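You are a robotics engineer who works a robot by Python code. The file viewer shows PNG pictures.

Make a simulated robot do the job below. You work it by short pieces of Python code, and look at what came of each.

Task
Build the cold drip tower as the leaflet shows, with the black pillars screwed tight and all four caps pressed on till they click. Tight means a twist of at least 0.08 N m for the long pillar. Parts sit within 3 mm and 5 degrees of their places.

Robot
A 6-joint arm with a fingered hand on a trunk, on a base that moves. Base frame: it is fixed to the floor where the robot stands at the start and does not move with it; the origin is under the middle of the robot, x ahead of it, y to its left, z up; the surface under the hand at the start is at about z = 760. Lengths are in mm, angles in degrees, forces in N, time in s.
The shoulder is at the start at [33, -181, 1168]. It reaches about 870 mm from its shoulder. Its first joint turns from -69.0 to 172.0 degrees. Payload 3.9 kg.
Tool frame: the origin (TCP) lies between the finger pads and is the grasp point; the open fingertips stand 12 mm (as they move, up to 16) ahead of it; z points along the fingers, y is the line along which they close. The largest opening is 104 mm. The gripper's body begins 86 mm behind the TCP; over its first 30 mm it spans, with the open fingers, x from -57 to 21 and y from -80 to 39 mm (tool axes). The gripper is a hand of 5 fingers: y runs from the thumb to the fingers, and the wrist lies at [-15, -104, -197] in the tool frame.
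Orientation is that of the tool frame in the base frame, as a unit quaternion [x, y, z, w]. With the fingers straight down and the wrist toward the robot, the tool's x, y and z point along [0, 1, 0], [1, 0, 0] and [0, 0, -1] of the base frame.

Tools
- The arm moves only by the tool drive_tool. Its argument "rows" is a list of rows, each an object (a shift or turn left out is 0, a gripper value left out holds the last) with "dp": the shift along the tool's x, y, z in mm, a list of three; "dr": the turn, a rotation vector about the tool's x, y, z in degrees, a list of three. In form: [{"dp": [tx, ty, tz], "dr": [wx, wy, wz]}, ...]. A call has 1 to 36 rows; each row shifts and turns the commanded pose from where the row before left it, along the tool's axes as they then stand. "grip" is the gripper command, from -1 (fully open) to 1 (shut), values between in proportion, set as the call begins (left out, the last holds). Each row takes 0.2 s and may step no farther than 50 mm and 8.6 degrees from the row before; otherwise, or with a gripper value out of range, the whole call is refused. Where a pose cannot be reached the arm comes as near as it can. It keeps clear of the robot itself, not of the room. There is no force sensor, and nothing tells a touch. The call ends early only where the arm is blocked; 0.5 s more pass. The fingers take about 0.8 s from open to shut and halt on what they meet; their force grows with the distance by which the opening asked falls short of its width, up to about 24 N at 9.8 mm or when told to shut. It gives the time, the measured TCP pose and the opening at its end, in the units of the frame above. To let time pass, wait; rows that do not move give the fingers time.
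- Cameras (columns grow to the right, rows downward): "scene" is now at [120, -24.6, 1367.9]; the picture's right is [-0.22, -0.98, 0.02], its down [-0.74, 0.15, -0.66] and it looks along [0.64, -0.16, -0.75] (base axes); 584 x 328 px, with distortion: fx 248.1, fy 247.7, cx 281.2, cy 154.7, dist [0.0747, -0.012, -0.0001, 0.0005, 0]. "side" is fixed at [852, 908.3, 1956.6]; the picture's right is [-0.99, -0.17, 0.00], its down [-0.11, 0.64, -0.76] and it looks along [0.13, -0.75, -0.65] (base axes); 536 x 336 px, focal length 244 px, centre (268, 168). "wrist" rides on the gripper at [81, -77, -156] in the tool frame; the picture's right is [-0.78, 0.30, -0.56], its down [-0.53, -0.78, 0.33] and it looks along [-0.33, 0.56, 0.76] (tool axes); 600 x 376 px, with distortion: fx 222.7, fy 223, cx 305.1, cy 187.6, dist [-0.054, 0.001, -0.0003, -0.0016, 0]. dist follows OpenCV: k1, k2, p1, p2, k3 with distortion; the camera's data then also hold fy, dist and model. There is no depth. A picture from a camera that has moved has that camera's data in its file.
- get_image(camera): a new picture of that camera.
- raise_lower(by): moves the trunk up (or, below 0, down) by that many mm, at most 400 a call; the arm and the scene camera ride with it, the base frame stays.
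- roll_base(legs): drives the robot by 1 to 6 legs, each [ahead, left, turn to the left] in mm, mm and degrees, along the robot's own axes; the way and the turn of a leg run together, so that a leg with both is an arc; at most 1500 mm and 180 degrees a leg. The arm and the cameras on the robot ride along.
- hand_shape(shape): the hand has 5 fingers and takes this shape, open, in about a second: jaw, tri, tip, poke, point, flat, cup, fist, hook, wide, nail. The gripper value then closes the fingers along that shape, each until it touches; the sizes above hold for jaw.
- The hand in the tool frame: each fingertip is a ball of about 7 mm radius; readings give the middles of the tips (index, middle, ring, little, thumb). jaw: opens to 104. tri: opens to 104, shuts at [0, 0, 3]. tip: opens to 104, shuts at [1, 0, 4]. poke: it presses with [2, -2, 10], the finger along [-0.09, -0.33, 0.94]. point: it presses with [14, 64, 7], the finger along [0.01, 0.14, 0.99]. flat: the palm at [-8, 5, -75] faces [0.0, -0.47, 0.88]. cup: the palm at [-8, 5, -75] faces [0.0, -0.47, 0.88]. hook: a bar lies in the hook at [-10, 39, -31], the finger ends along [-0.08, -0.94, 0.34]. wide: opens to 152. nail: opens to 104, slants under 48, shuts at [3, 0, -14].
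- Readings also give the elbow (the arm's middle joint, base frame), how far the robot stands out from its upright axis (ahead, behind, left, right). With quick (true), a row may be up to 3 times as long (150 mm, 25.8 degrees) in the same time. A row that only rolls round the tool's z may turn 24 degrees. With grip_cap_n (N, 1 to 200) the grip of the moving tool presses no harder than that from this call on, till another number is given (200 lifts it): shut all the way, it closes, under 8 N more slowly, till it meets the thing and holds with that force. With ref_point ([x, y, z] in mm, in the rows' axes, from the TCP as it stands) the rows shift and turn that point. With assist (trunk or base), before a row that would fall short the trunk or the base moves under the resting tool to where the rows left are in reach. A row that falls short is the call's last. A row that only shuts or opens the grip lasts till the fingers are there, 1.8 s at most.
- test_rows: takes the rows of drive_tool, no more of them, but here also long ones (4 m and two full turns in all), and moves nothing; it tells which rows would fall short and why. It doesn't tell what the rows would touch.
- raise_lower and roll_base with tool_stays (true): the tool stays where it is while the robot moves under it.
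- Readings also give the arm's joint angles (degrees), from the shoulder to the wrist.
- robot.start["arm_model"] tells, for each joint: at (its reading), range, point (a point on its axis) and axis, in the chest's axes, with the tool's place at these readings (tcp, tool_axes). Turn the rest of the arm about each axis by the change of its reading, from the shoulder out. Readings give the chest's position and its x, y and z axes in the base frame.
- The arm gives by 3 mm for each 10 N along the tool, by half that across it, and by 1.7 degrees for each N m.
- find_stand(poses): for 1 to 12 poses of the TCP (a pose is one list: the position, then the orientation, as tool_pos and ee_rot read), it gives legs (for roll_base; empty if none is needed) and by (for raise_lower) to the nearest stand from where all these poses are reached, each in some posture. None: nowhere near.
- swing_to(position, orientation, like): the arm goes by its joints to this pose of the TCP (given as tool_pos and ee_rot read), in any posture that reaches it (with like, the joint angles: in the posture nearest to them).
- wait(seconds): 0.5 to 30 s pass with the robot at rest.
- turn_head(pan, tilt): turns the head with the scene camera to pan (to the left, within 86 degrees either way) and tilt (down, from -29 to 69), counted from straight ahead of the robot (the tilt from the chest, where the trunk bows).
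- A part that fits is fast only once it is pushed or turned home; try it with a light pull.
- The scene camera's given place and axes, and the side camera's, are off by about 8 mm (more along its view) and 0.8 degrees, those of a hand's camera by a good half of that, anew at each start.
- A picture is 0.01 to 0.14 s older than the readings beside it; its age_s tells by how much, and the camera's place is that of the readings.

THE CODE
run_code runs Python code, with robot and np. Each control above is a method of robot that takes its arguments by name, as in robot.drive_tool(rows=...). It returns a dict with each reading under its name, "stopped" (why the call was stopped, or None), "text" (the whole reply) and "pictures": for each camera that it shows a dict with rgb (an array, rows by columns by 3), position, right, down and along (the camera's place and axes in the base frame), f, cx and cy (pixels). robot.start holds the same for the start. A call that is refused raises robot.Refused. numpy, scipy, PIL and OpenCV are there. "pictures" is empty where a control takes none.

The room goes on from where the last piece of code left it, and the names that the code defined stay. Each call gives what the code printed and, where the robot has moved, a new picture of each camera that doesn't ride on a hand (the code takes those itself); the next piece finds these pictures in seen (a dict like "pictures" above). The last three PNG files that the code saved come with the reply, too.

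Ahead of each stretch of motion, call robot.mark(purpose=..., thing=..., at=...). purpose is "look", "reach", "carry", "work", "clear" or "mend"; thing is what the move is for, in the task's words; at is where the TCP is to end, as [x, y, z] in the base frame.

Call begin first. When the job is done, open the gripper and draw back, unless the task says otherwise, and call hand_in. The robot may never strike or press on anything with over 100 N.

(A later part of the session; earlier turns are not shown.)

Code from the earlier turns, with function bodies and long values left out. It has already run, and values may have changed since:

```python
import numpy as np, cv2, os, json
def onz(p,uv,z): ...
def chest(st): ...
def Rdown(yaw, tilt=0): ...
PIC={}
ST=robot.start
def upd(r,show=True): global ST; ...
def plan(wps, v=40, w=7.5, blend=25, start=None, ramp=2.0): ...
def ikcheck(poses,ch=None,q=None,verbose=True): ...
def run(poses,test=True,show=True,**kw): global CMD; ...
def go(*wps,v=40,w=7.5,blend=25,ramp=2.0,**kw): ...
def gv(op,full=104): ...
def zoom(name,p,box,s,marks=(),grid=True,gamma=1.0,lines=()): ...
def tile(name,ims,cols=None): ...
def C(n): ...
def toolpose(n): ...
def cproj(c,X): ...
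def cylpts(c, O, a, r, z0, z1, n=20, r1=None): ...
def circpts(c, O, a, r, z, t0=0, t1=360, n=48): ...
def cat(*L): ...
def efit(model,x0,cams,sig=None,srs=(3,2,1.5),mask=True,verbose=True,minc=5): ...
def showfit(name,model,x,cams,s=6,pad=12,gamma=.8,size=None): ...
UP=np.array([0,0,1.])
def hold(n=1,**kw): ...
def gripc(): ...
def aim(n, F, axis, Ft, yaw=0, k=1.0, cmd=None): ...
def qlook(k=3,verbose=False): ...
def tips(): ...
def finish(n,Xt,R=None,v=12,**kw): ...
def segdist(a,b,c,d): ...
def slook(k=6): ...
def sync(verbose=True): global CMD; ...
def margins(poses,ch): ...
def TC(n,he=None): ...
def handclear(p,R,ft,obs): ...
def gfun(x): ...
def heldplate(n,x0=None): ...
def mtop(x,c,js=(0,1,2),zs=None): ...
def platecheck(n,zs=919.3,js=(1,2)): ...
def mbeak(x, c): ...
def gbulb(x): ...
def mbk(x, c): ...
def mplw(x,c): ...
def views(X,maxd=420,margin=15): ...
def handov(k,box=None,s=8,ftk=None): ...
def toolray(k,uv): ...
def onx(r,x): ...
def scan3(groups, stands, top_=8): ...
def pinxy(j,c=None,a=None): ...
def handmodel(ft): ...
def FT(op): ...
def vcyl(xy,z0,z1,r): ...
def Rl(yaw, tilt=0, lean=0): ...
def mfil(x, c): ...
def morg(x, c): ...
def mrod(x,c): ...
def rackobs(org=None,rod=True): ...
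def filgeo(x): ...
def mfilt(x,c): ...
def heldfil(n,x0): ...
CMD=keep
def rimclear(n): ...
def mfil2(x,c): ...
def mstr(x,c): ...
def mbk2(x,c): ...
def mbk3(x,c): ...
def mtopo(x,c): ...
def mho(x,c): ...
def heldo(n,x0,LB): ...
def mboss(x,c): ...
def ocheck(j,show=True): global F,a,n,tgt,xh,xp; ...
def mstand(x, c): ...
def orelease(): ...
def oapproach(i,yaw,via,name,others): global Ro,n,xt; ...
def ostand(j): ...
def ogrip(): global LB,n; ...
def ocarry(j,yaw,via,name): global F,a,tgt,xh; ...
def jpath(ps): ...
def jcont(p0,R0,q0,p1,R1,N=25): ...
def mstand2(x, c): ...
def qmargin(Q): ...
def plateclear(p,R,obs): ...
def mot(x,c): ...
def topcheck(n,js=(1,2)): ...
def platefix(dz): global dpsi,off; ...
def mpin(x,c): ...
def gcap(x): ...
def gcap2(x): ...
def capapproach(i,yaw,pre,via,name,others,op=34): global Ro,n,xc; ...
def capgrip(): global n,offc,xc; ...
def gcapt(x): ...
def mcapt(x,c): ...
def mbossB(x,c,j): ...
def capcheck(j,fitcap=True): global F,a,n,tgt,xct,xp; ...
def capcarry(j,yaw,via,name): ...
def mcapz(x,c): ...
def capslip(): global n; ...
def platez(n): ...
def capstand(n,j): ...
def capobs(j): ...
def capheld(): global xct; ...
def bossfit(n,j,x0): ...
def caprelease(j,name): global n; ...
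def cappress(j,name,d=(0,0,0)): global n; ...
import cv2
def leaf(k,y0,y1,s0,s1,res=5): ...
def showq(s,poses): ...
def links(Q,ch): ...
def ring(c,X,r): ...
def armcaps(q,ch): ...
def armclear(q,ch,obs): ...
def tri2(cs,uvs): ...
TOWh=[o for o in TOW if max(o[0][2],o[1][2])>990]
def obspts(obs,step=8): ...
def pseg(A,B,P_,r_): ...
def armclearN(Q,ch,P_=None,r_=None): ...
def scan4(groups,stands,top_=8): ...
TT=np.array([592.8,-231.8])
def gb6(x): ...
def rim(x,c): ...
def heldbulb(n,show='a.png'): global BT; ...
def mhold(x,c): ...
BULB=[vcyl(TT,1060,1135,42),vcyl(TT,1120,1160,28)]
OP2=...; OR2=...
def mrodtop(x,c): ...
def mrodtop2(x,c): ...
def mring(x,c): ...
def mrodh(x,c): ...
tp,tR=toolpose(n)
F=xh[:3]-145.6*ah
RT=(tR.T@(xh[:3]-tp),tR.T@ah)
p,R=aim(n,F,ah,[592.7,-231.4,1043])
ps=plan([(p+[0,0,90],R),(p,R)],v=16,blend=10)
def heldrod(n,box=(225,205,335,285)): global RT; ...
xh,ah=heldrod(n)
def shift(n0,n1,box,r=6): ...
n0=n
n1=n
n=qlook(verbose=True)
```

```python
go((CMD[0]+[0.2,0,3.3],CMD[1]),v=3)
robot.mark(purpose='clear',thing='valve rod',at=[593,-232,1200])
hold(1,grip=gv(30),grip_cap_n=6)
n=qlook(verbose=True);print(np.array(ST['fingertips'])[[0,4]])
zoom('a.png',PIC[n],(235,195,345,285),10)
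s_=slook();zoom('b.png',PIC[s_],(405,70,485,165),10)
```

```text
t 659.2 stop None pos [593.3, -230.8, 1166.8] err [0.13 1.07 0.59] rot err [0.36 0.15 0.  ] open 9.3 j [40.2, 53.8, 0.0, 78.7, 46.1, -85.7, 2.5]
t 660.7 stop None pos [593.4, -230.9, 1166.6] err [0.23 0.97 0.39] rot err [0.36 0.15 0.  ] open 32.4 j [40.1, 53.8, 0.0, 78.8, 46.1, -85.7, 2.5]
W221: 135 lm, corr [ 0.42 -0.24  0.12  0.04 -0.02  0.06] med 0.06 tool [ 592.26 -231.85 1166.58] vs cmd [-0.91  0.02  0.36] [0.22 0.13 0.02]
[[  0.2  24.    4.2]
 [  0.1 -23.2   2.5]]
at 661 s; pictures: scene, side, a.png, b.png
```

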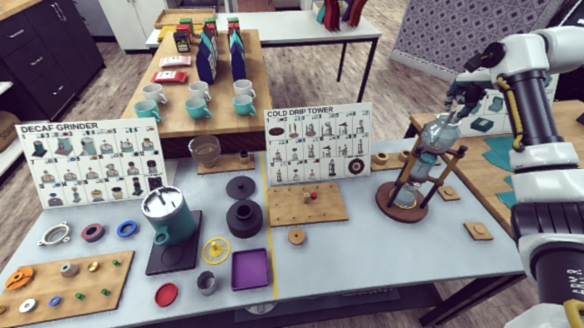

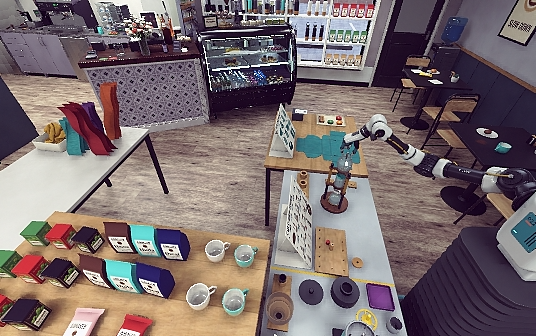

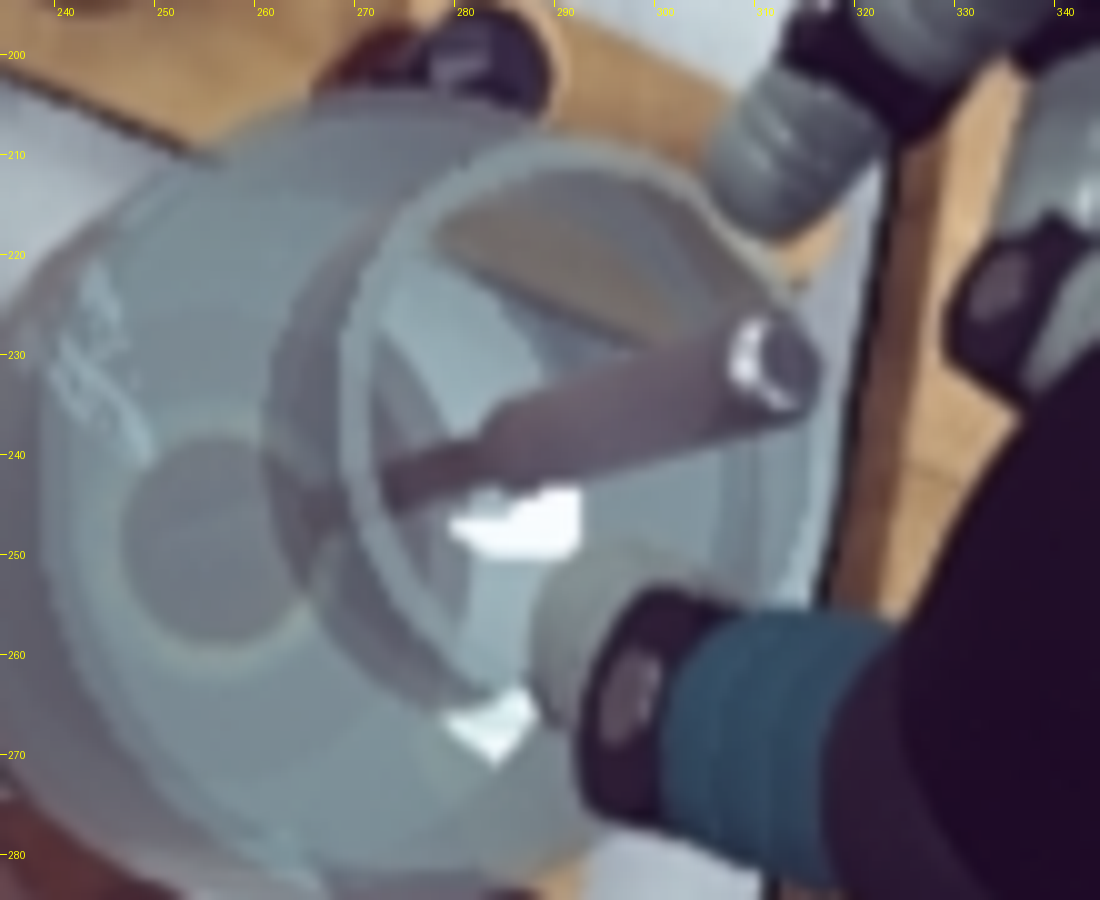

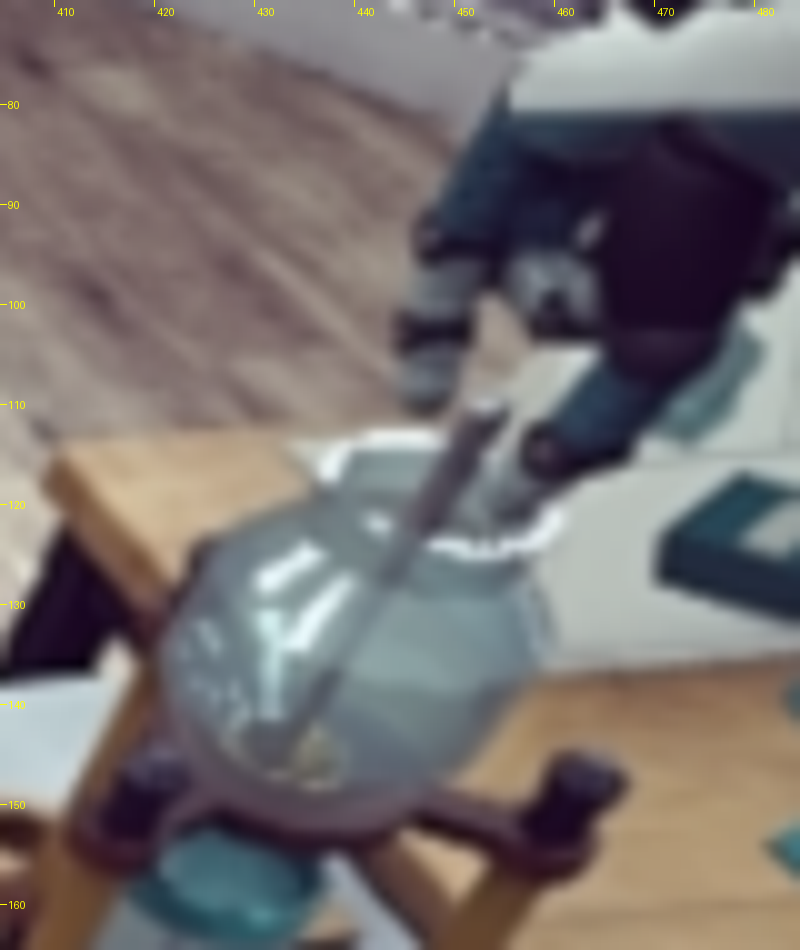

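```python
vs=views([492,182,775],420);vs=sorted(vs,key=lambda t:t[3]);print(vs[:40])
low=sorted(vs,key=lambda t:t[4]+t[3]/12)[:6];print(low)
ims=[]
for k,u,v,d,e in low:
    r=int(222*48/d)+6
    ims.append(zoom(None,PIC[k],(max(0,u-r),max(0,v-r),min(600,u+r),min(376,v+r)),max(1,int(270/r)),gamma=.7))
tile('a.png',ims,3)
```

```text
[('W124', 138, 229, 187, 79), ('W125', 137, 229, 187, 79), ('W123', 151, 231, 213, 77), ('W174', 214, 105, 229, 50), ('W175', 214, 105, 229, 50), ('W173', 207, 119, 249, 53), ('W185', 179, 56, 257, 43), ('W186', 179, 56, 257, 43), ('W157', 123, 316, 260, 83), ('W158', 123, 316, 260, 83), ('W194', 188, 53, 264, 41), ('W195', 188, 53, 264, 41), ('W149', 37, 321, 269, 74), ('W150', 37, 322, 269, 74), ('W184', 176, 75, 273, 46), ('W193', 183, 69, 279, 45), ('W135', 258, 43, 288, 33), ('W46', 41, 355, 291, 72), ('W213', 124, 225, 299, 78), ('W215', 122, 223, 299, 78), ('W214', 122, 223, 300, 78), ('W156', 128, 312, 304, 84), ('W134', 248, 61, 305, 37), ('W97', 336, 234, 308, 47), ('W45', 54, 346, 309, 74), ('W148', 57, 313, 312, 76), ('W126', 178, 222, 325, 72), ('W139', 17, 237, 325, 68), ('W96', 321, 238, 333, 51), ('W212', 126, 225, 334, 78), ('W98', 316, 239, 342, 52), ('W141', 25, 213, 353, 68), ('W216', 126, 232, 360, 80), ('W1', 166, 131, 376, 59), ('W3', 82, 193, 391, 69)]
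[('W135', 258, 43, 288, 33), ('W134', 248, 61, 305, 37), ('W194', 188, 53, 264, 41), ('W195', 188, 53, 264, 41), ('W185', 179, 56, 257, 43), ('W186', 179, 56, 257, 43)]
at 661 s; pictures: a.png
```

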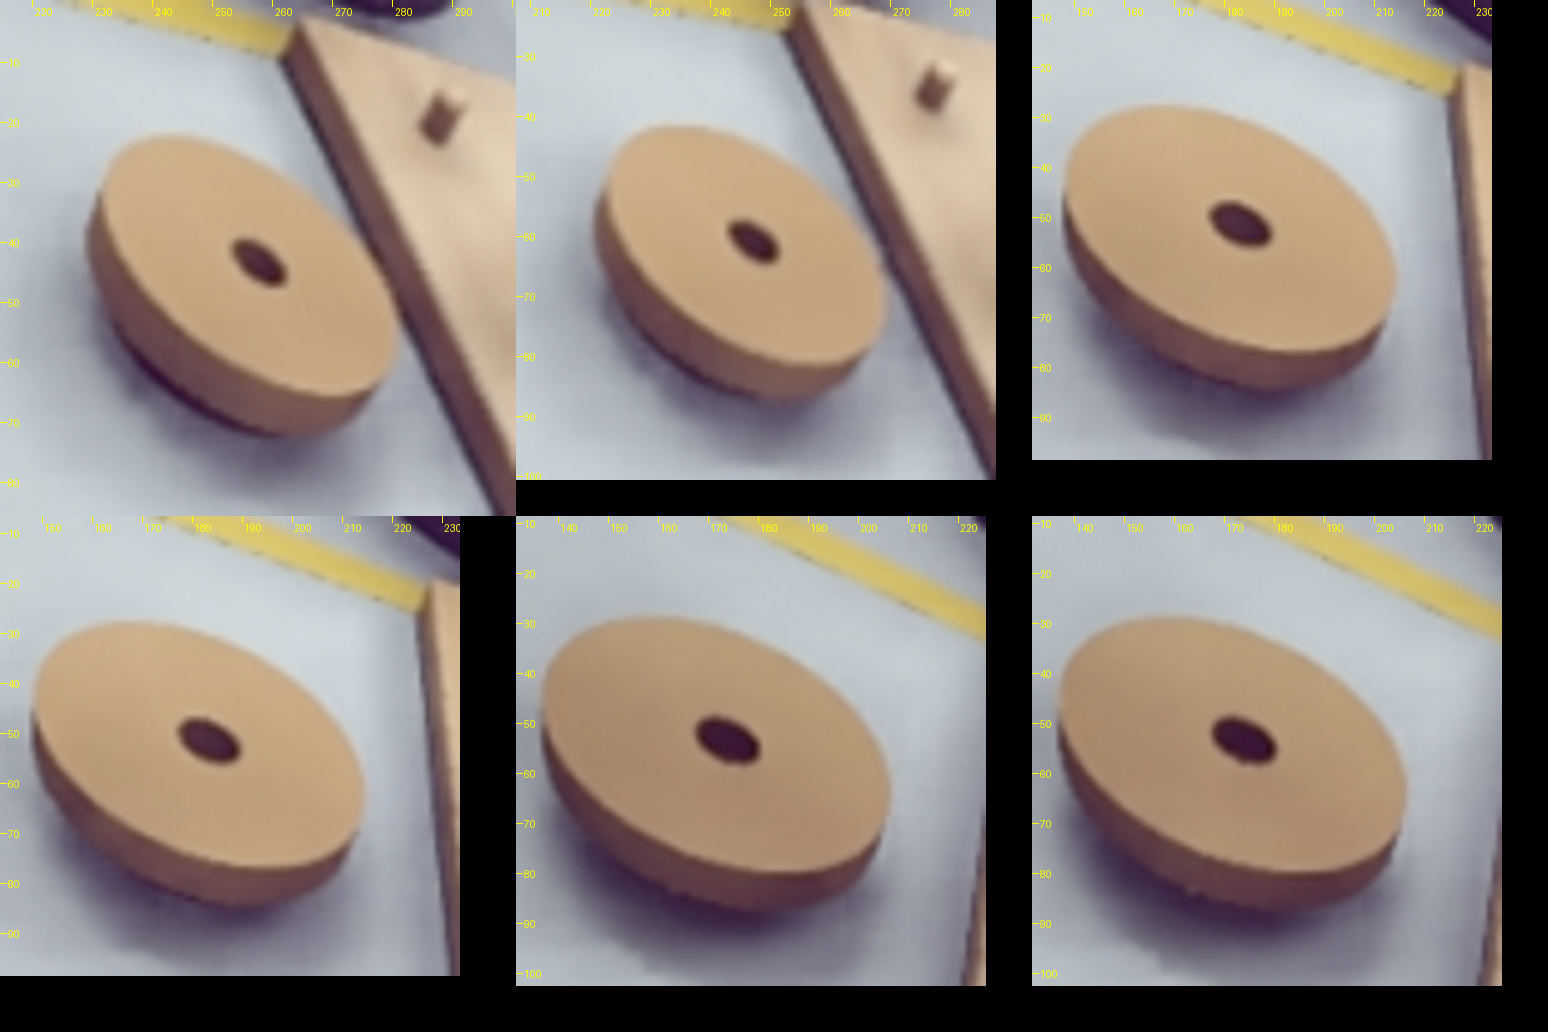

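```python
def nearang(c,O): 
    d=np.array(c['position'])-O;return np.degrees(np.arctan2(d[1],d[0]))
def arcw(O,a,r,z,a0,a1,n):
    u=np.array([1.,0,0]);u-=a*(a@u);u/=np.linalg.norm(u);v=np.cross(a,u);t=np.radians(np.linspace(a0,a1,n))[:,None]
    return O+a*z+r*(np.cos(t)*u+np.sin(t)*v),-np.sin(t)*u+np.cos(t)*v
def mlidf(x,c):
    O=np.array(x[:3],float);A=nearang(c,O);d=np.array(c['position'])-O;el=np.degrees(np.arcsin(d[2]/np.linalg.norm(d)))
    L=[arcw(O,UP,x[3],0,0,354,60),arcw(O,UP,x[4],0,0,345,24)]
    if el<55: L.append(arcw(O,UP,x[3],-x[5],A-60,A+60,20))
    return cat(*L)
cl=[C(k) for k in('W135','W194','W185','W174','W124','W213')]
def cen(k,z):
    u,v=[(t[1],t[2]) for t in vs if t[0]==k][0];im=np.asarray(PIC[k]['rgb']).astype(float).sum(2)[v-10:v+11,u-14:u+15];m=im<im.min()+.4*(np.median(im)-im.min());yy,xx=np.nonzero(m);return [xx.mean()+u-14,yy.mean()+v-10]
X0=tri2(cl,[cen(k,0) for k in('W135','W194','W185','W174','W124','W213')]);print(X0)
XL=efit(mlidf,[*X0,30,5.5,9],cl,[2,2,2,3,1,3],srs=(4,2,1.5));showfit('a.png',mlidf,XL,cl,size=480)
vc=sorted(views([647,87,785],330),key=lambda t:t[3]);print(vc)
```

```text
[487.43 178.62 778.34]
fit [487.36 178.37 778.56  27.87   5.21   9.96] sd [0.02 0.03 0.04 0.02 0.03 0.08] n [102, 104, 104, 104, 84, 84] med 0.19
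[('W185', 327, 180, 238, 44), ('W186', 327, 180, 238, 44), ('W184', 313, 188, 255, 47), ('W140', 228, 245, 257, 73), ('W71', 162, 158, 260, 43), ('W124', 313, 320, 264, 41), ('W125', 313, 320, 264, 41), ('W194', 336, 155, 266, 38), ('W195', 337, 155, 266, 38), ('W174', 361, 197, 268, 38), ('W175', 361, 197, 268, 38), ('W4', 190, 215, 274, 75), ('W5', 190, 217, 274, 75), ('W149', 260, 342, 278, 63), ('W150', 260, 342, 279, 63), ('W193', 324, 161, 281, 42), ('W70', 173, 174, 283, 47), ('W173', 346, 201, 284, 42), ('W46', 255, 290, 289, 67), ('W123', 305, 313, 289, 43), ('W72', 176, 189, 291, 50), ('W139', 217, 248, 302, 75), ('W45', 251, 287, 308, 68), ('W215', 275, 270, 316, 63), ('W214', 275, 270, 317, 63), ('W148', 246, 332, 318, 67), ('W213', 276, 272, 318, 63), ('W141', 208, 230, 328, 75)]
at 661 s; pictures: a.png
```

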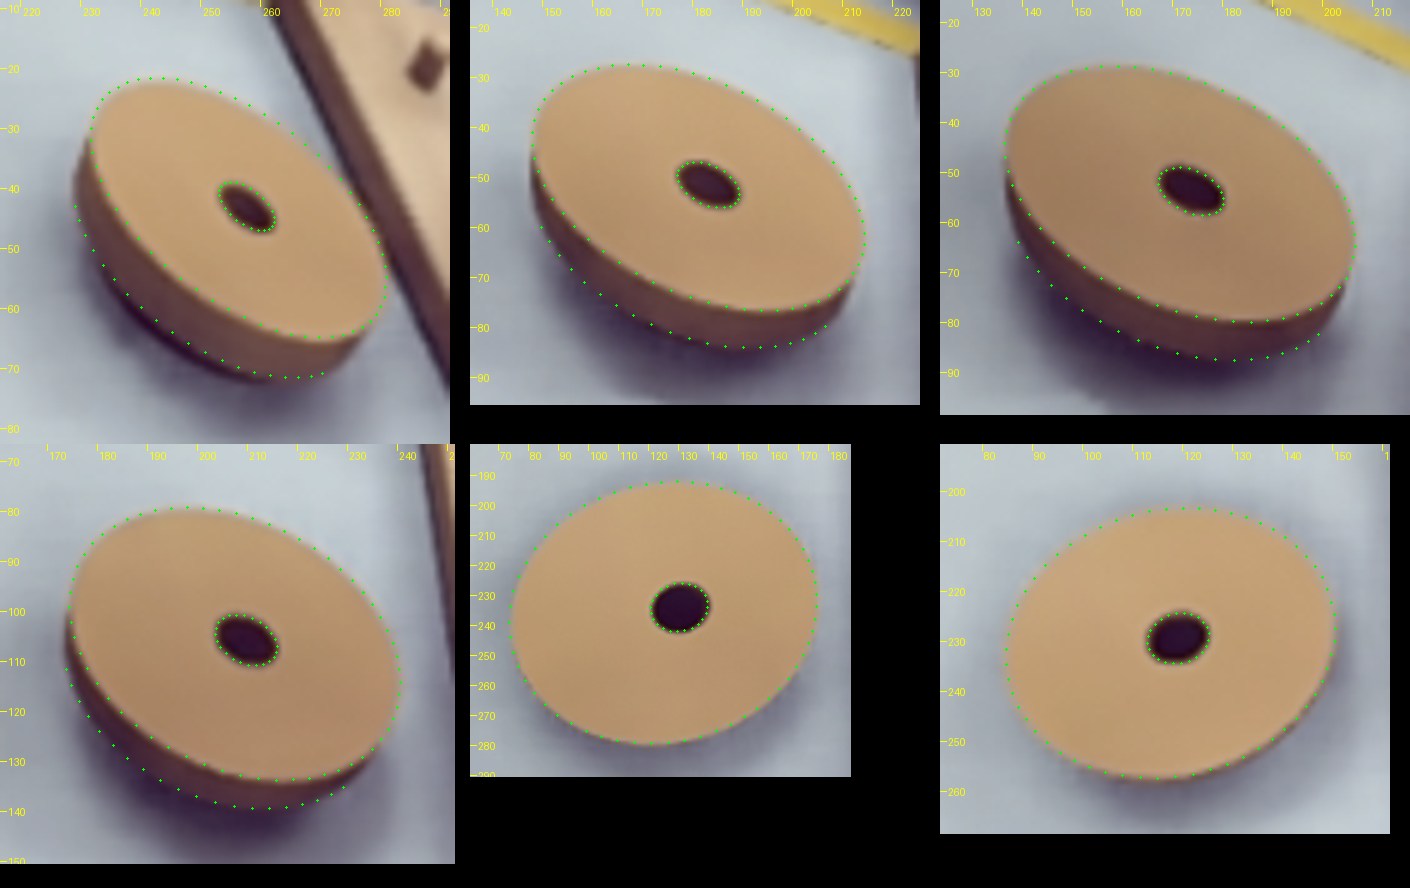

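```python
def rodaxis(x): 
    a=np.array(x[:3],float)-[592.6,-231.3,1029.4];return a/np.linalg.norm(a)
def mrods(x,c):
    O=np.array(x[:3],float);a=rodaxis(x)
    return cat(cylpts(c,O,a,4.85,-42,-3,14),cylpts(c,O,a,2.85,-75,-52,5),circpts(c,O,a,4.85,-1.3,100,260,14))
XRS=efit(mrods,[592.6,-231.8,1175],[C(n)],[2,2,.7],srs=(2,1.5,1));showfit('a.png',mrods,XRS,[C(n)],size=700)
m,Q=margins([((487.4,178.4,z),Rdown(y)) for y in(50,60,70,80,90,100) for z in(777,830)],chest(ST));print(m.reshape(-1,2).round(0))
RL=Rdown(80)
ps=plan([(CMD[0]+[0,0,42],CMD[1]),((575,-130,1205),Rdown(10)),((505,130,930),Rdown(68)),((487.4,178.4,825),RL)],v=45,blend=18)
J=jpath(ps);print(J.round(0));ROD=[vcyl(TT,1030,1175,5)]
print([round(handclear(p,R,FT(32),TOWh+BULB+ROD)[0]) for p,R in ps]);print(armclearN(J[:,3:9],chest(ST),OP2,OR2).round(0))
```

```text
fit [ 591.47 -232.31 1175.  ] sd [1.14 1.55 0.7 ] n [10] med 0.07
[[12. 13.]
 [14. 15.]
 [16. 16.]
 [18. 18.]
 [20. 20.]
 [22. 17.]]
[[ 593. -232. 1184.   43.   53.   77.   45.  -88.    1.    0.]
 [ 590. -216. 1208.   46.   53.   80.   46.  -92.    1.    0.]
 [ 583. -172. 1206.   41.   53.   88.   51.  -93.    2.    0.]
 [ 574. -129. 1201.   38.   53.   95.   55.  -94.    2.    0.]
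 [ 566.  -98. 1171.   32.   53.  100.   59.  -91.    0.    0.]
 [ 558.  -68. 1139.   27.   52.  104.   61.  -88.   -3.    0.]
 [ 550.  -38. 1107.   23.   49.  106.   61.  -86.   -8.    0.]
 [ 542.   -8. 1075.   21.   44.  107.   60.  -86.  -13.    0.]
 [ 534.   22. 1044.   19.   39.  107.   58.  -87.  -20.    0.]
 [ 526.   53. 1012.   18.   32.  106.   56.  -89.  -28.    0.]
 [ 518.   83.  980.   17.   26.  104.   53.  -91.  -36.    0.]
 [ 510.  113.  948.   17.   20.  102.   50.  -92.  -45.    0.]
 [ 502.  138.  913.   16.   14.   97.   47.  -92.  -53.    0.]
 [ 495.  156.  873.   16.   10.   91.   44.  -90.  -62.    0.]
 [ 490.  171.  841.   16.    8.   85.   42.  -88.  -68.    0.]
 [ 487.  178.  825.   17.    6.   82.   41.  -87.  -72.    0.]]
[6, 24, 42, 75, 83, 96, 106, 122, 136, 144, 152, 160, 171, 184, 197, 205]
[103. 126. 131. 139. 128. 123. 127. 131. 133. 144. 156. 165. 176. 189. 202. 209.]
at 661 s; pictures: a.png
```

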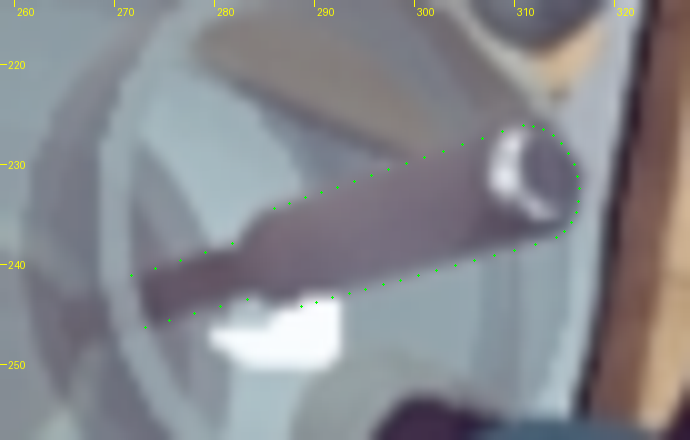

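```python
robot.mark(purpose='reach',thing='wooden lid',at=[487.4,178.4,777.3])
run(ps)
upd(robot.hand_shape(shape='tri'));sync()
n=qlook(verbose=True)
cams=[C(n)];xl=efit(mlidf,XL,cams,[1,1,.1,.05,.1,.1],srs=(2,1.5));showfit('b.png',mlidf,xl,cams,size=600)
s_=slook();zoom('a.png',PIC[s_],(405,90,485,165),10)
```

```text
t 665.3 stop None pos [487.9, 179.3, 825.1] err [0.5 0.9 0.1] rot err [ 0.11 -0.01  0.02] open 32.4 j [16.6, 6.1, 0.0, 82.2, 41.1, -87.3, -71.4]
t 666.2 stop None pos [488.0, 179.3, 825.2] q [0.087, 0.996, 0.001, 0.0] open 93.4 j [16.6, 6.1, 0.0, 82.2, 41.1, -87.3, -71.4]
cmd [488.97 179.77 824.85] yaw 79.94 vs mine [ 1.57  1.37 -0.15] [ 0.   -0.02 -0.06] vs reading [ 0.97  0.47 -0.35] [-0.11 -0.01 -0.07]
W222: 0 lm, corr [0. 0. 0. 0. 0. 0.] tool [488.73 180.34 826.36] vs cmd [-0.24  0.57  1.52] [ 0.1  -0.01  0.06]
fit [488.26 180.39 778.61  27.94   5.13   9.96] sd [0.09 0.08 0.1  0.04 0.07 0.1 ] n [47] med 0.13
at 668 s; pictures: scene, side, b.png, a.png
```

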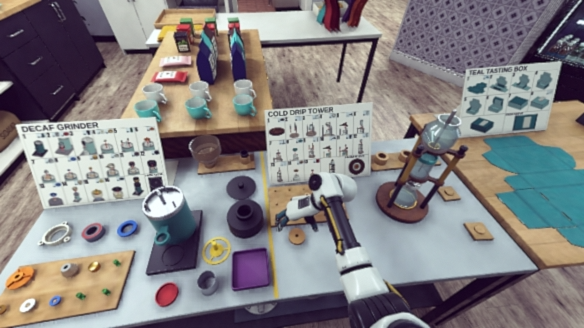

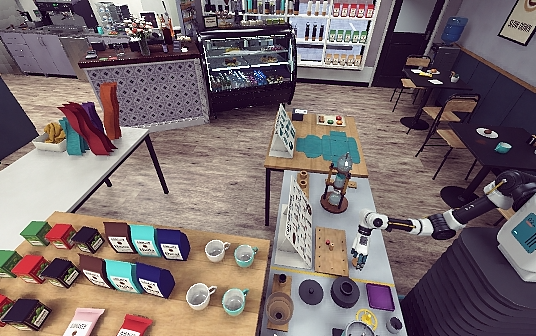

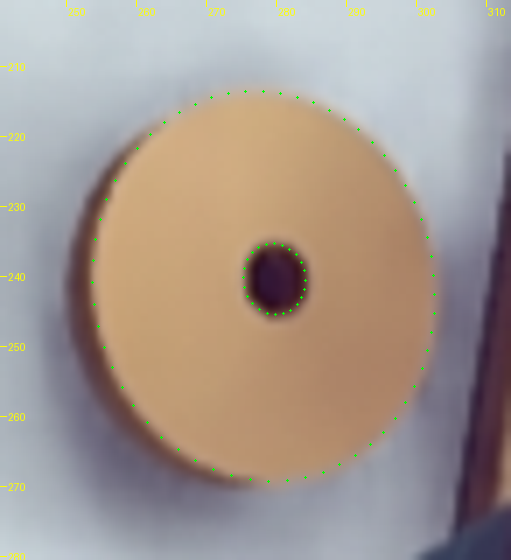

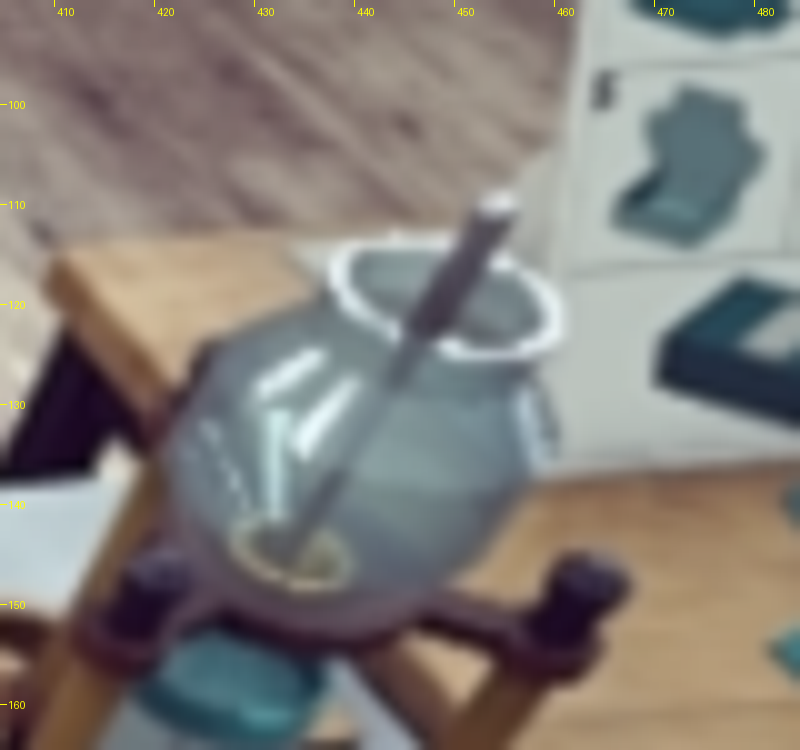

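```python
finish(n,[488.3,180.4,777.8],v=14,grip=gv(72),grip_cap_n=10)
n=qlook(verbose=True);print(tips())
cams=[C(n)];xl=efit(mlidf,XL,cams,[3,3,3,.02,.1,.1],srs=(4,2,1.5));showfit('b.png',mlidf,xl,cams,size=700,pad=35)
tp,tR=toolpose(n);print('lid top in tool',tR.T@(xl[:3]-tp))
```

```text
t 671.6 stop None pos [488.1, 178.9, 776.0] err [-0.44 -0.93 -0.28] rot err [0.11 0.01 0.07] open 72.2 j [18.0, 5.6, 0.0, 71.4, 41.3, -80.2, -77.7]
W223: 1 lm, corr [-0.3  -0.48 -0.36 -0.03  0.05 -0.04] med 0.17 tool [487.57 177.31 776.38] vs cmd [-0.97 -2.52  0.09] [ 0.06  0.1  -0.1 ]
[[9.0, 43.6, 4.2], [-9.0, 44.3, 3.0], [0.1, -44.1, 3.2]]
fit [486.94 178.03 777.93  27.87   5.21   9.95] sd [0.75 0.7  1.8  0.02 0.1  0.09] n [27] med 0.08
lid top in tool [ 0.75  0.6  -1.55]
at 672 s; pictures: scene, side, b.png
```

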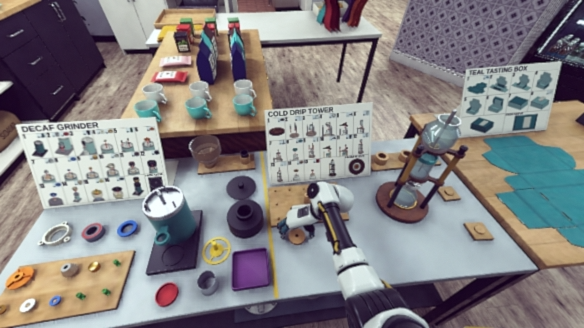

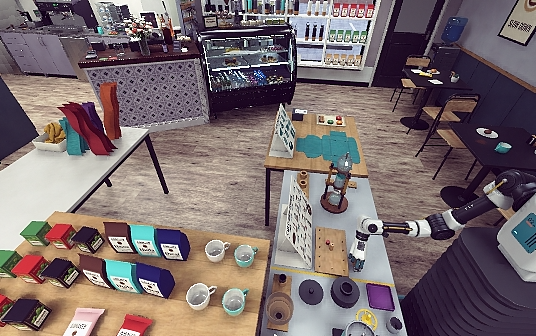

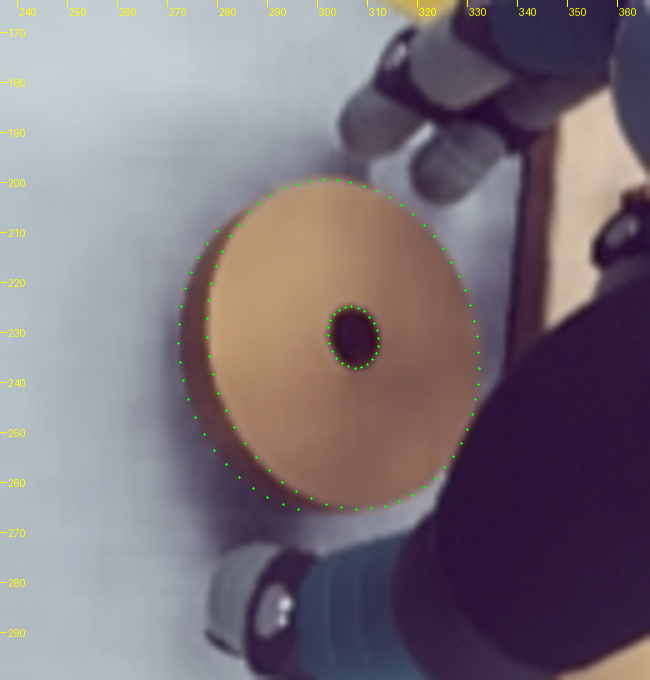

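```python
hold(1,grip=1,grip_cap_n=10);print(tips(),gripc())
assert 44<ST['opening']<56
robot.mark(purpose='carry',thing='wooden lid',at=[592,-232,1154])
def mlidt(x,c):
    a=np.array([np.radians(x[3]),np.radians(x[4]),-1.]);a/=np.linalg.norm(a);O=np.array(x[:3],float)
    X,T=cat(circpts(c,O,a,27.9,0,0,360,72),circpts(c,O,a,5.2,0,0,360,24),circpts(c,O,a,27.9,-10,-60,60,20))
    return X[LKEEP],T[LKEEP]
n=qlook(verbose=True);c=TC(n);LKEEP=np.ones(116,bool);uv=cproj(c,mlidt([.7,.3,-1.8,0,0],c)[0])
LKEEP=~(((uv[:,0]>318)&(uv[:,1]>232))|((uv[:,1]>254)&(uv[:,0]>280)&(uv[:,0]<=318)))
xlt=efit(mlidt,[.7,.3,-1.8,0,0],[c],[1.5,1.5,1.,1.5,1.5],srs=(2,1.5,1),mask=False);showfit('b.png',mlidt,xlt,[c],size=700,pad=25)
```

```text
t 673.2 stop None pos [488.0, 179.0, 776.0] err [-0.54 -0.83 -0.28] rot err [0.11 0.01 0.07] open 47.8 j [18.0, 5.6, 0.0, 71.4, 41.3, -80.2, -77.6]
[[7.8, 31.3, 4.3], [-8.8, 30.1, 4.0], [-0.2, -34.1, 3.1]] [ 1.8  -1.16  3.8 ]
W224: 1 lm, corr [-0.31 -0.47 -0.36 -0.03  0.05 -0.04] med 0.17 tool [487.44 177.32 776.46] vs cmd [-1.1  -2.51  0.17] [ 0.07  0.12 -0.11]
fit [ 0.88  0.01 -1.51  0.46  0.08] sd [0.18 0.21 0.41 0.36 0.39] n [82] med 0.09
at 673 s; pictures: scene, side, b.png
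```

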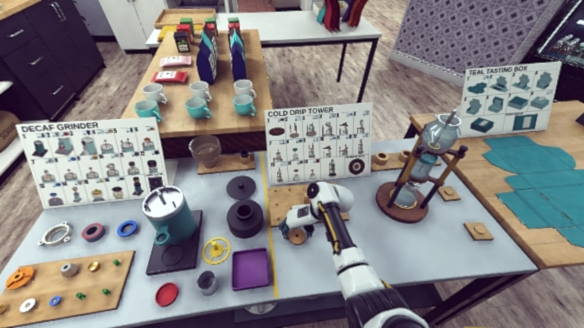

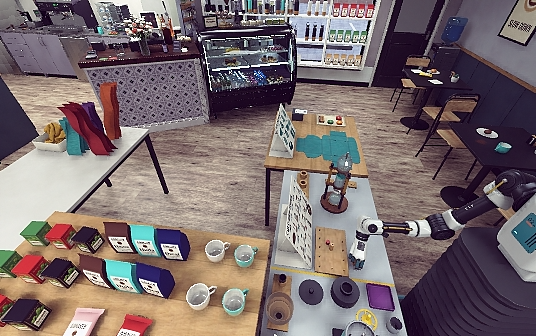

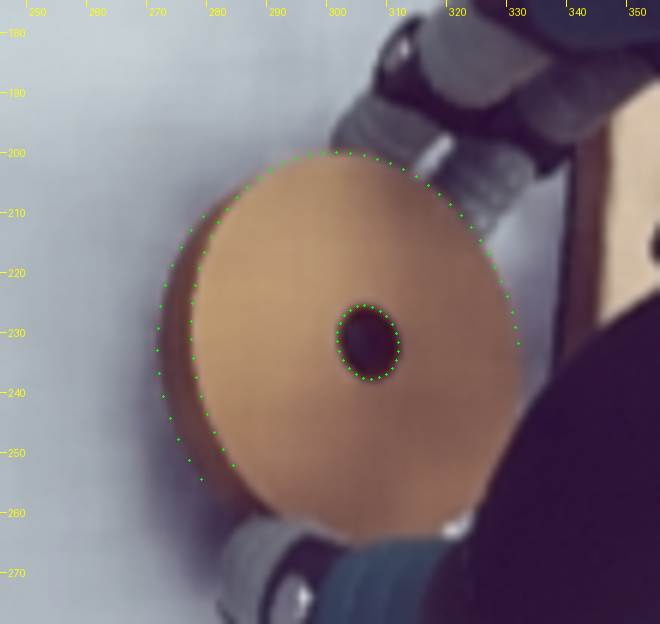

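```python
ps=plan([(CMD[0]+[0,0,50],CMD[1]),((510,120,960),Rdown(62)),((575,-120,1235),Rdown(10)),((590.5,-231,1262),Rdown(0))],v=42,blend=25,ramp=3)
J=jpath(ps);print(J.round(0))
print([round(min(segdist(p-[0,0,16],p,a_,b_)-r_-28 for a_,b_,r_ in TOWh+BULB+ROD)) for p,R in ps])
```

```text
[[ 489.  180.  788.   18.    6.   73.   41.  -82.  -77.    0.]
 [ 489.  179.  812.   17.    6.   79.   41.  -85.  -73.    0.]
 [ 492.  171.  846.   16.    8.   86.   42.  -88.  -67.    0.]
 [ 498.  154.  884.   16.   11.   93.   44.  -90.  -59.    0.]
 [ 504.  137.  921.   16.   15.   99.   46.  -92.  -50.    0.]
 [ 510.  119.  958.   17.   19.  103.   48.  -93.  -42.    0.]
 [ 517.   94.  990.   17.   25.  106.   51.  -92.  -34.    0.]
 [ 524.   67. 1021.   18.   30.  108.   54.  -91.  -26.    0.]
 [ 532.   40. 1051.   20.   36.  109.   57.  -90.  -19.    0.]
 [ 539.   13. 1082.   22.   42.  109.   59.  -89.  -13.    0.]
 [ 546.  -13. 1113.   24.   46.  108.   60.  -89.   -8.    0.]
 [ 553.  -40. 1144.   27.   50.  106.   61.  -90.   -3.    0.]
 [ 561.  -67. 1174.   32.   51.  104.   60.  -93.   -0.    0.]
 [ 568.  -94. 1205.   38.   52.  100.   57.  -96.    2.    0.]
 [ 575. -124. 1233.   44.   51.   95.   53. -100.    2.    0.]
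 [ 581. -163. 1245.   49.   51.   87.   50. -100.   -1.    0.]
 [ 586. -197. 1254.   54.   51.   80.   47. -100.   -5.    0.]
 [ 589. -220. 1259.   58.   51.   74.   43.  -99.   -8.    0.]
 [ 590. -231. 1262.   60.   50.   70.   42.  -99.  -10.    0.]]
[350, 342, 324, 300, 279, 260, 234, 206, 177, 149, 122, 102, 93, 89, 74, 53, 41, 39, 41]
at 673 s; pictures: none, as the robot has not moved
```

```python
run(ps);assert 44<ST['opening']<56
n=qlook(verbose=True);c=TC(n)
xlt=efit(mlidt,xlt,[c],[1.5,1.5,1.,1.5,1.5],srs=(2,1.5,1),mask=False)
zoom('a.png',PIC[n],(220,190,345,290),9,lines=[cproj(c,mlidt(xlt,c)[0]),cproj(C(n),mrods(XRS,C(n))[0])])
```

```text
t 678.0 stop None pos [591.3, -232.2, 1261.9] err [ 0.8 -1.2 -0.1] rot err [-0.24  0.08  0.16] open 45.5 j [60.1, 50.1, 0.0, 71.6, 41.1, -99.7, -9.5]
W225: 144 lm, corr [ 0.01 -0.89  0.28  0.04  0.02 -0.03] med 0.07 tool [ 590.02 -233.33 1263.42] vs cmd [-0.48 -2.33  1.42] [-0.32  0.15  0.09]
fit [ 0.86  0.71 -0.68  0.88  4.2 ] sd [0.38 0.37 0.74 0.71 0.7 ] n [31] med 0.39
at 678 s; pictures: scene, side, a.png
```

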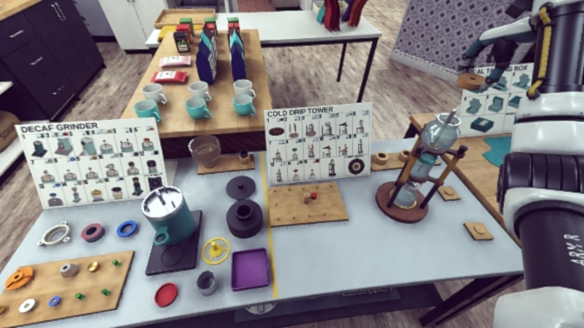

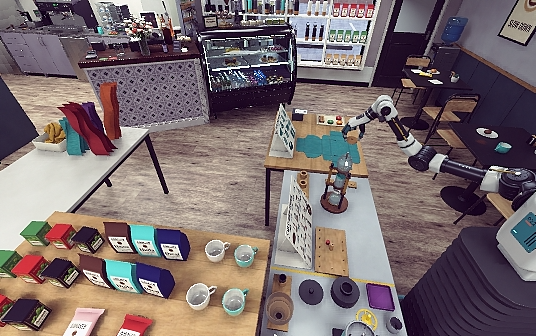

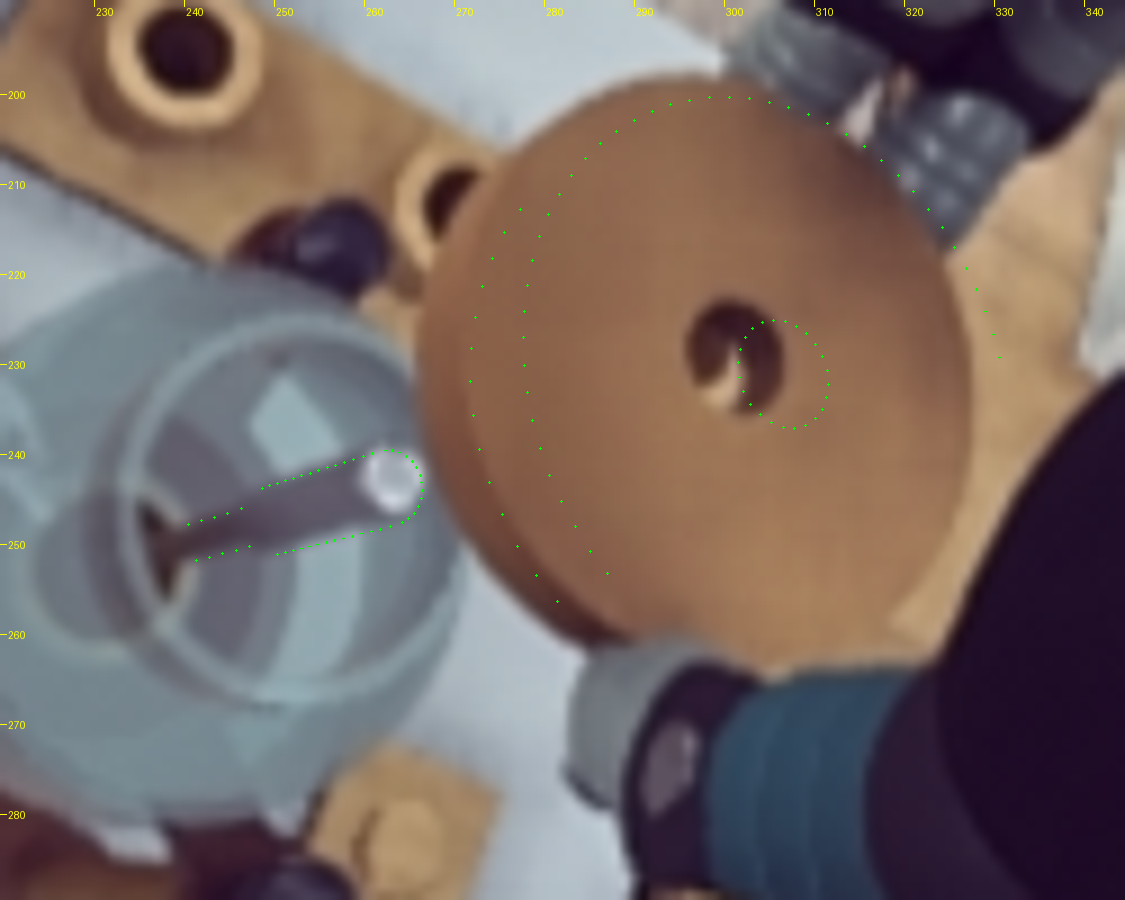

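```python
print(tips(),gripc())
c=TC(n)
def mlidt2(x,c):
    a=np.array([np.radians(x[3]),np.radians(x[4]),-1.]);a/=np.linalg.norm(a);O=np.array(x[:3],float)
    X,T=cat(circpts(c,O,a,27.9,0,0,360,72),circpts(c,O,a,5.2,0,0,360,24),circpts(c,O,a,27.9,-10,-70,70,24))
    return X[LK2],T[LK2]
best=[]
for x0 in([3,3,1,8,-8],[3,3,0,12,0],[3,3,2,0,-12],[4,2,2,10,-10]):
    LK2=np.ones(120,bool);uv=cproj(c,mlidt2(x0,c)[0]);LK2=~(uv[:,1]>257)
    x=efit(mlidt2,x0,[c],[4,4,4,10,10],srs=(4,3,2,1.5,1),mask=False,minc=3);best.append(x)
showfit('a.png',mlidt2,best[0],[c],size=900,pad=20)
s_=slook();cs=C(s_);tp,tR=toolpose(n);uv=cproj(cs,tp[None])[0].astype(int)
x=best[0];a=np.array([np.radians(x[3]),np.radians(x[4]),-1.]);a/=np.linalg.norm(a)
zoom('b.png',PIC[s_],(uv[0]-35,uv[1]-30,uv[0]+30,uv[1]+40),13,lines=[cproj(cs,circpts(cs,tp+tR@x[:3],tR@a,27.9,z,0,360,36)[0]) for z in(0,-10)])
```

```text
[[9.3, 30.6, 4.1], [-8.9, 27.1, 3.2], [-0.2, -34.1, 3.1]] [ 6.13 -1.98  3.47]
fit [ 6.46 -0.53 -1.    2.43  0.53] sd [0.14 0.16 0.32 0.32 0.32] n [101] med 0.1
fit [ 8.96 -4.01 -8.97  6.44  5.42] sd [0.19 0.24 0.47 0.46 0.37] n [83] med 0.29
fit [ 6.41 -0.5  -0.9   2.42  0.47] sd [0.14 0.16 0.33 0.31 0.34] n [100] med 0.11
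fit [ 6.48 -0.57 -1.05  2.37  0.59] sd [0.14 0.17 0.33 0.33 0.32] n [99] med 0.09
at 678 s; pictures: a.png, b.png
```

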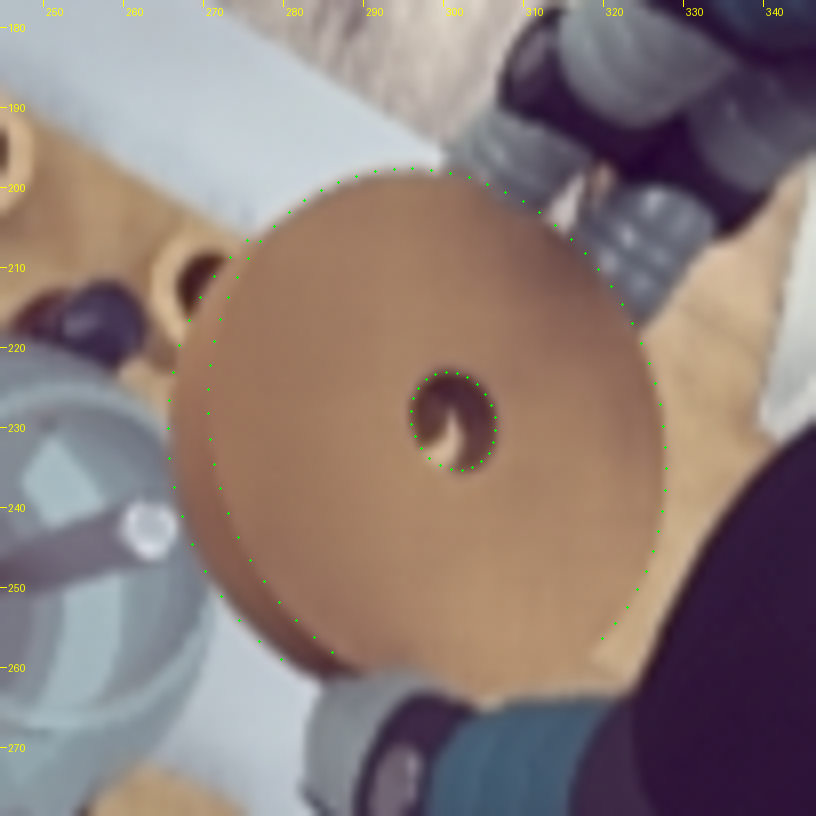

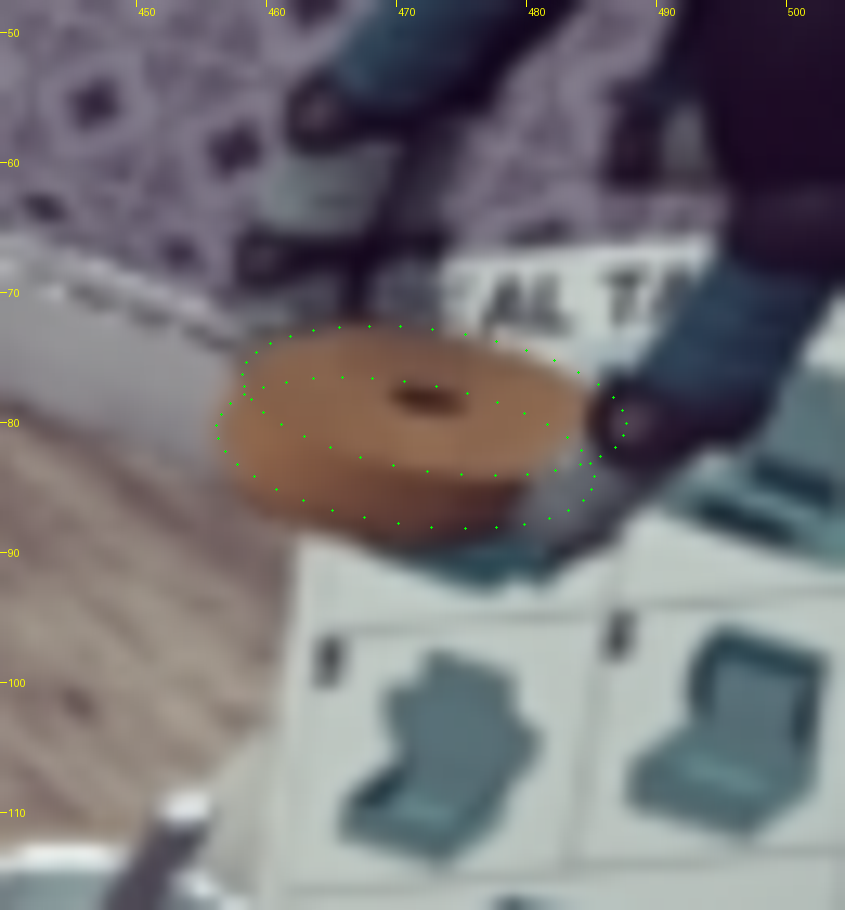

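```python
xlt=best[0]
def mrods2(x,c):
    O=np.array(x[:3],float);a=rodaxis(x)
    return cat(cylpts(c,O,a,4.85,-42,-3,14),cylpts(c,O,a,2.85,-75,-52,5),circpts(c,O,a,4.85,-1.3,100,260,14))
XRS=efit(mrods2,[591.6,-232.3,1175],[C(n)],[2,2,.5],srs=(1.5,1),mask=False)
print('top by centre pixel',onz(C(n),np.array([[263.3,242.6]]),1175))
def lidw(n,x):
    tp,tR=toolpose(n);a=np.array([np.radians(x[3]),np.radians(x[4]),-1.]);a/=np.linalg.norm(a);return tp+tR@x[:3],tR@a
O,a=lidw(n,xlt);p,R=aim(n,O-10*a,a,[XRS[0],XRS[1]-.5,1181.5]);print(O,a,p)
ps=plan([(p+[0,0,30],R),(p,R)],v=22,blend=8);print(len(ps));run(ps,grip=1,grip_cap_n=3.5)
n=qlook(verbose=True);print(tips(),gripc());c=TC(n)
LK2=np.ones(120,bool);uv=cproj(c,mlidt2(xlt,c)[0]);LK2=~(uv[:,1]>256)
xlt=efit(mlidt2,xlt+[1,0,0,0,0],[c],[3,2,1,3,3],srs=(4,3,2,1.5,1),mask=False,minc=3);showfit('a.png',mlidt2,xlt,[c],size=900,pad=25)
O,a=lidw(n,xlt);print('hole bottom',O-10*a,'lean',np.degrees(a[:2]),'rod',XRS)
```

```text
fit [ 592.33 -231.89 1174.91] sd [0.22 0.23 0.49] n [52] med 0.13
top by centre pixel [[ 592.66 -231.96 1175.  ]]
[ 589.48 -226.87 1264.38] [0.01 0.05 1.  ] [ 593.36 -236.47 1188.81]
5
t 679.5 stop None pos [591.8, -237.4, 1190.3] err [-1.56 -0.93  1.49] rot err [0.25 0.27 0.17] open 47.1 j [46.0, 54.9, 0.0, 73.9, 51.8, -88.5, -5.6]
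W226: 143 lm, corr [-0.64 -0.13  0.59  0.01  0.1   0.09] med 0.07 tool [ 591.17 -238.58 1189.82] vs cmd [-2.18 -2.11  1.01] [0.2  0.32 0.18]
[[9.3, 30.6, 4.1], [-9.1, 28.2, 3.7], [0.4, -34.4, 2.9]] [ 4.17 -1.81  3.57]
fit [ 6.17 -0.66 -0.92  2.28  0.16] sd [0.15 0.18 0.36 0.37 0.35] n [93] med 0.14
hole bottom [ 590.53 -232.35 1181.05] lean [-0.2  -0.67] rod [ 592.33 -231.89 1174.91]
at 680 s; pictures: scene, side, a.png
```

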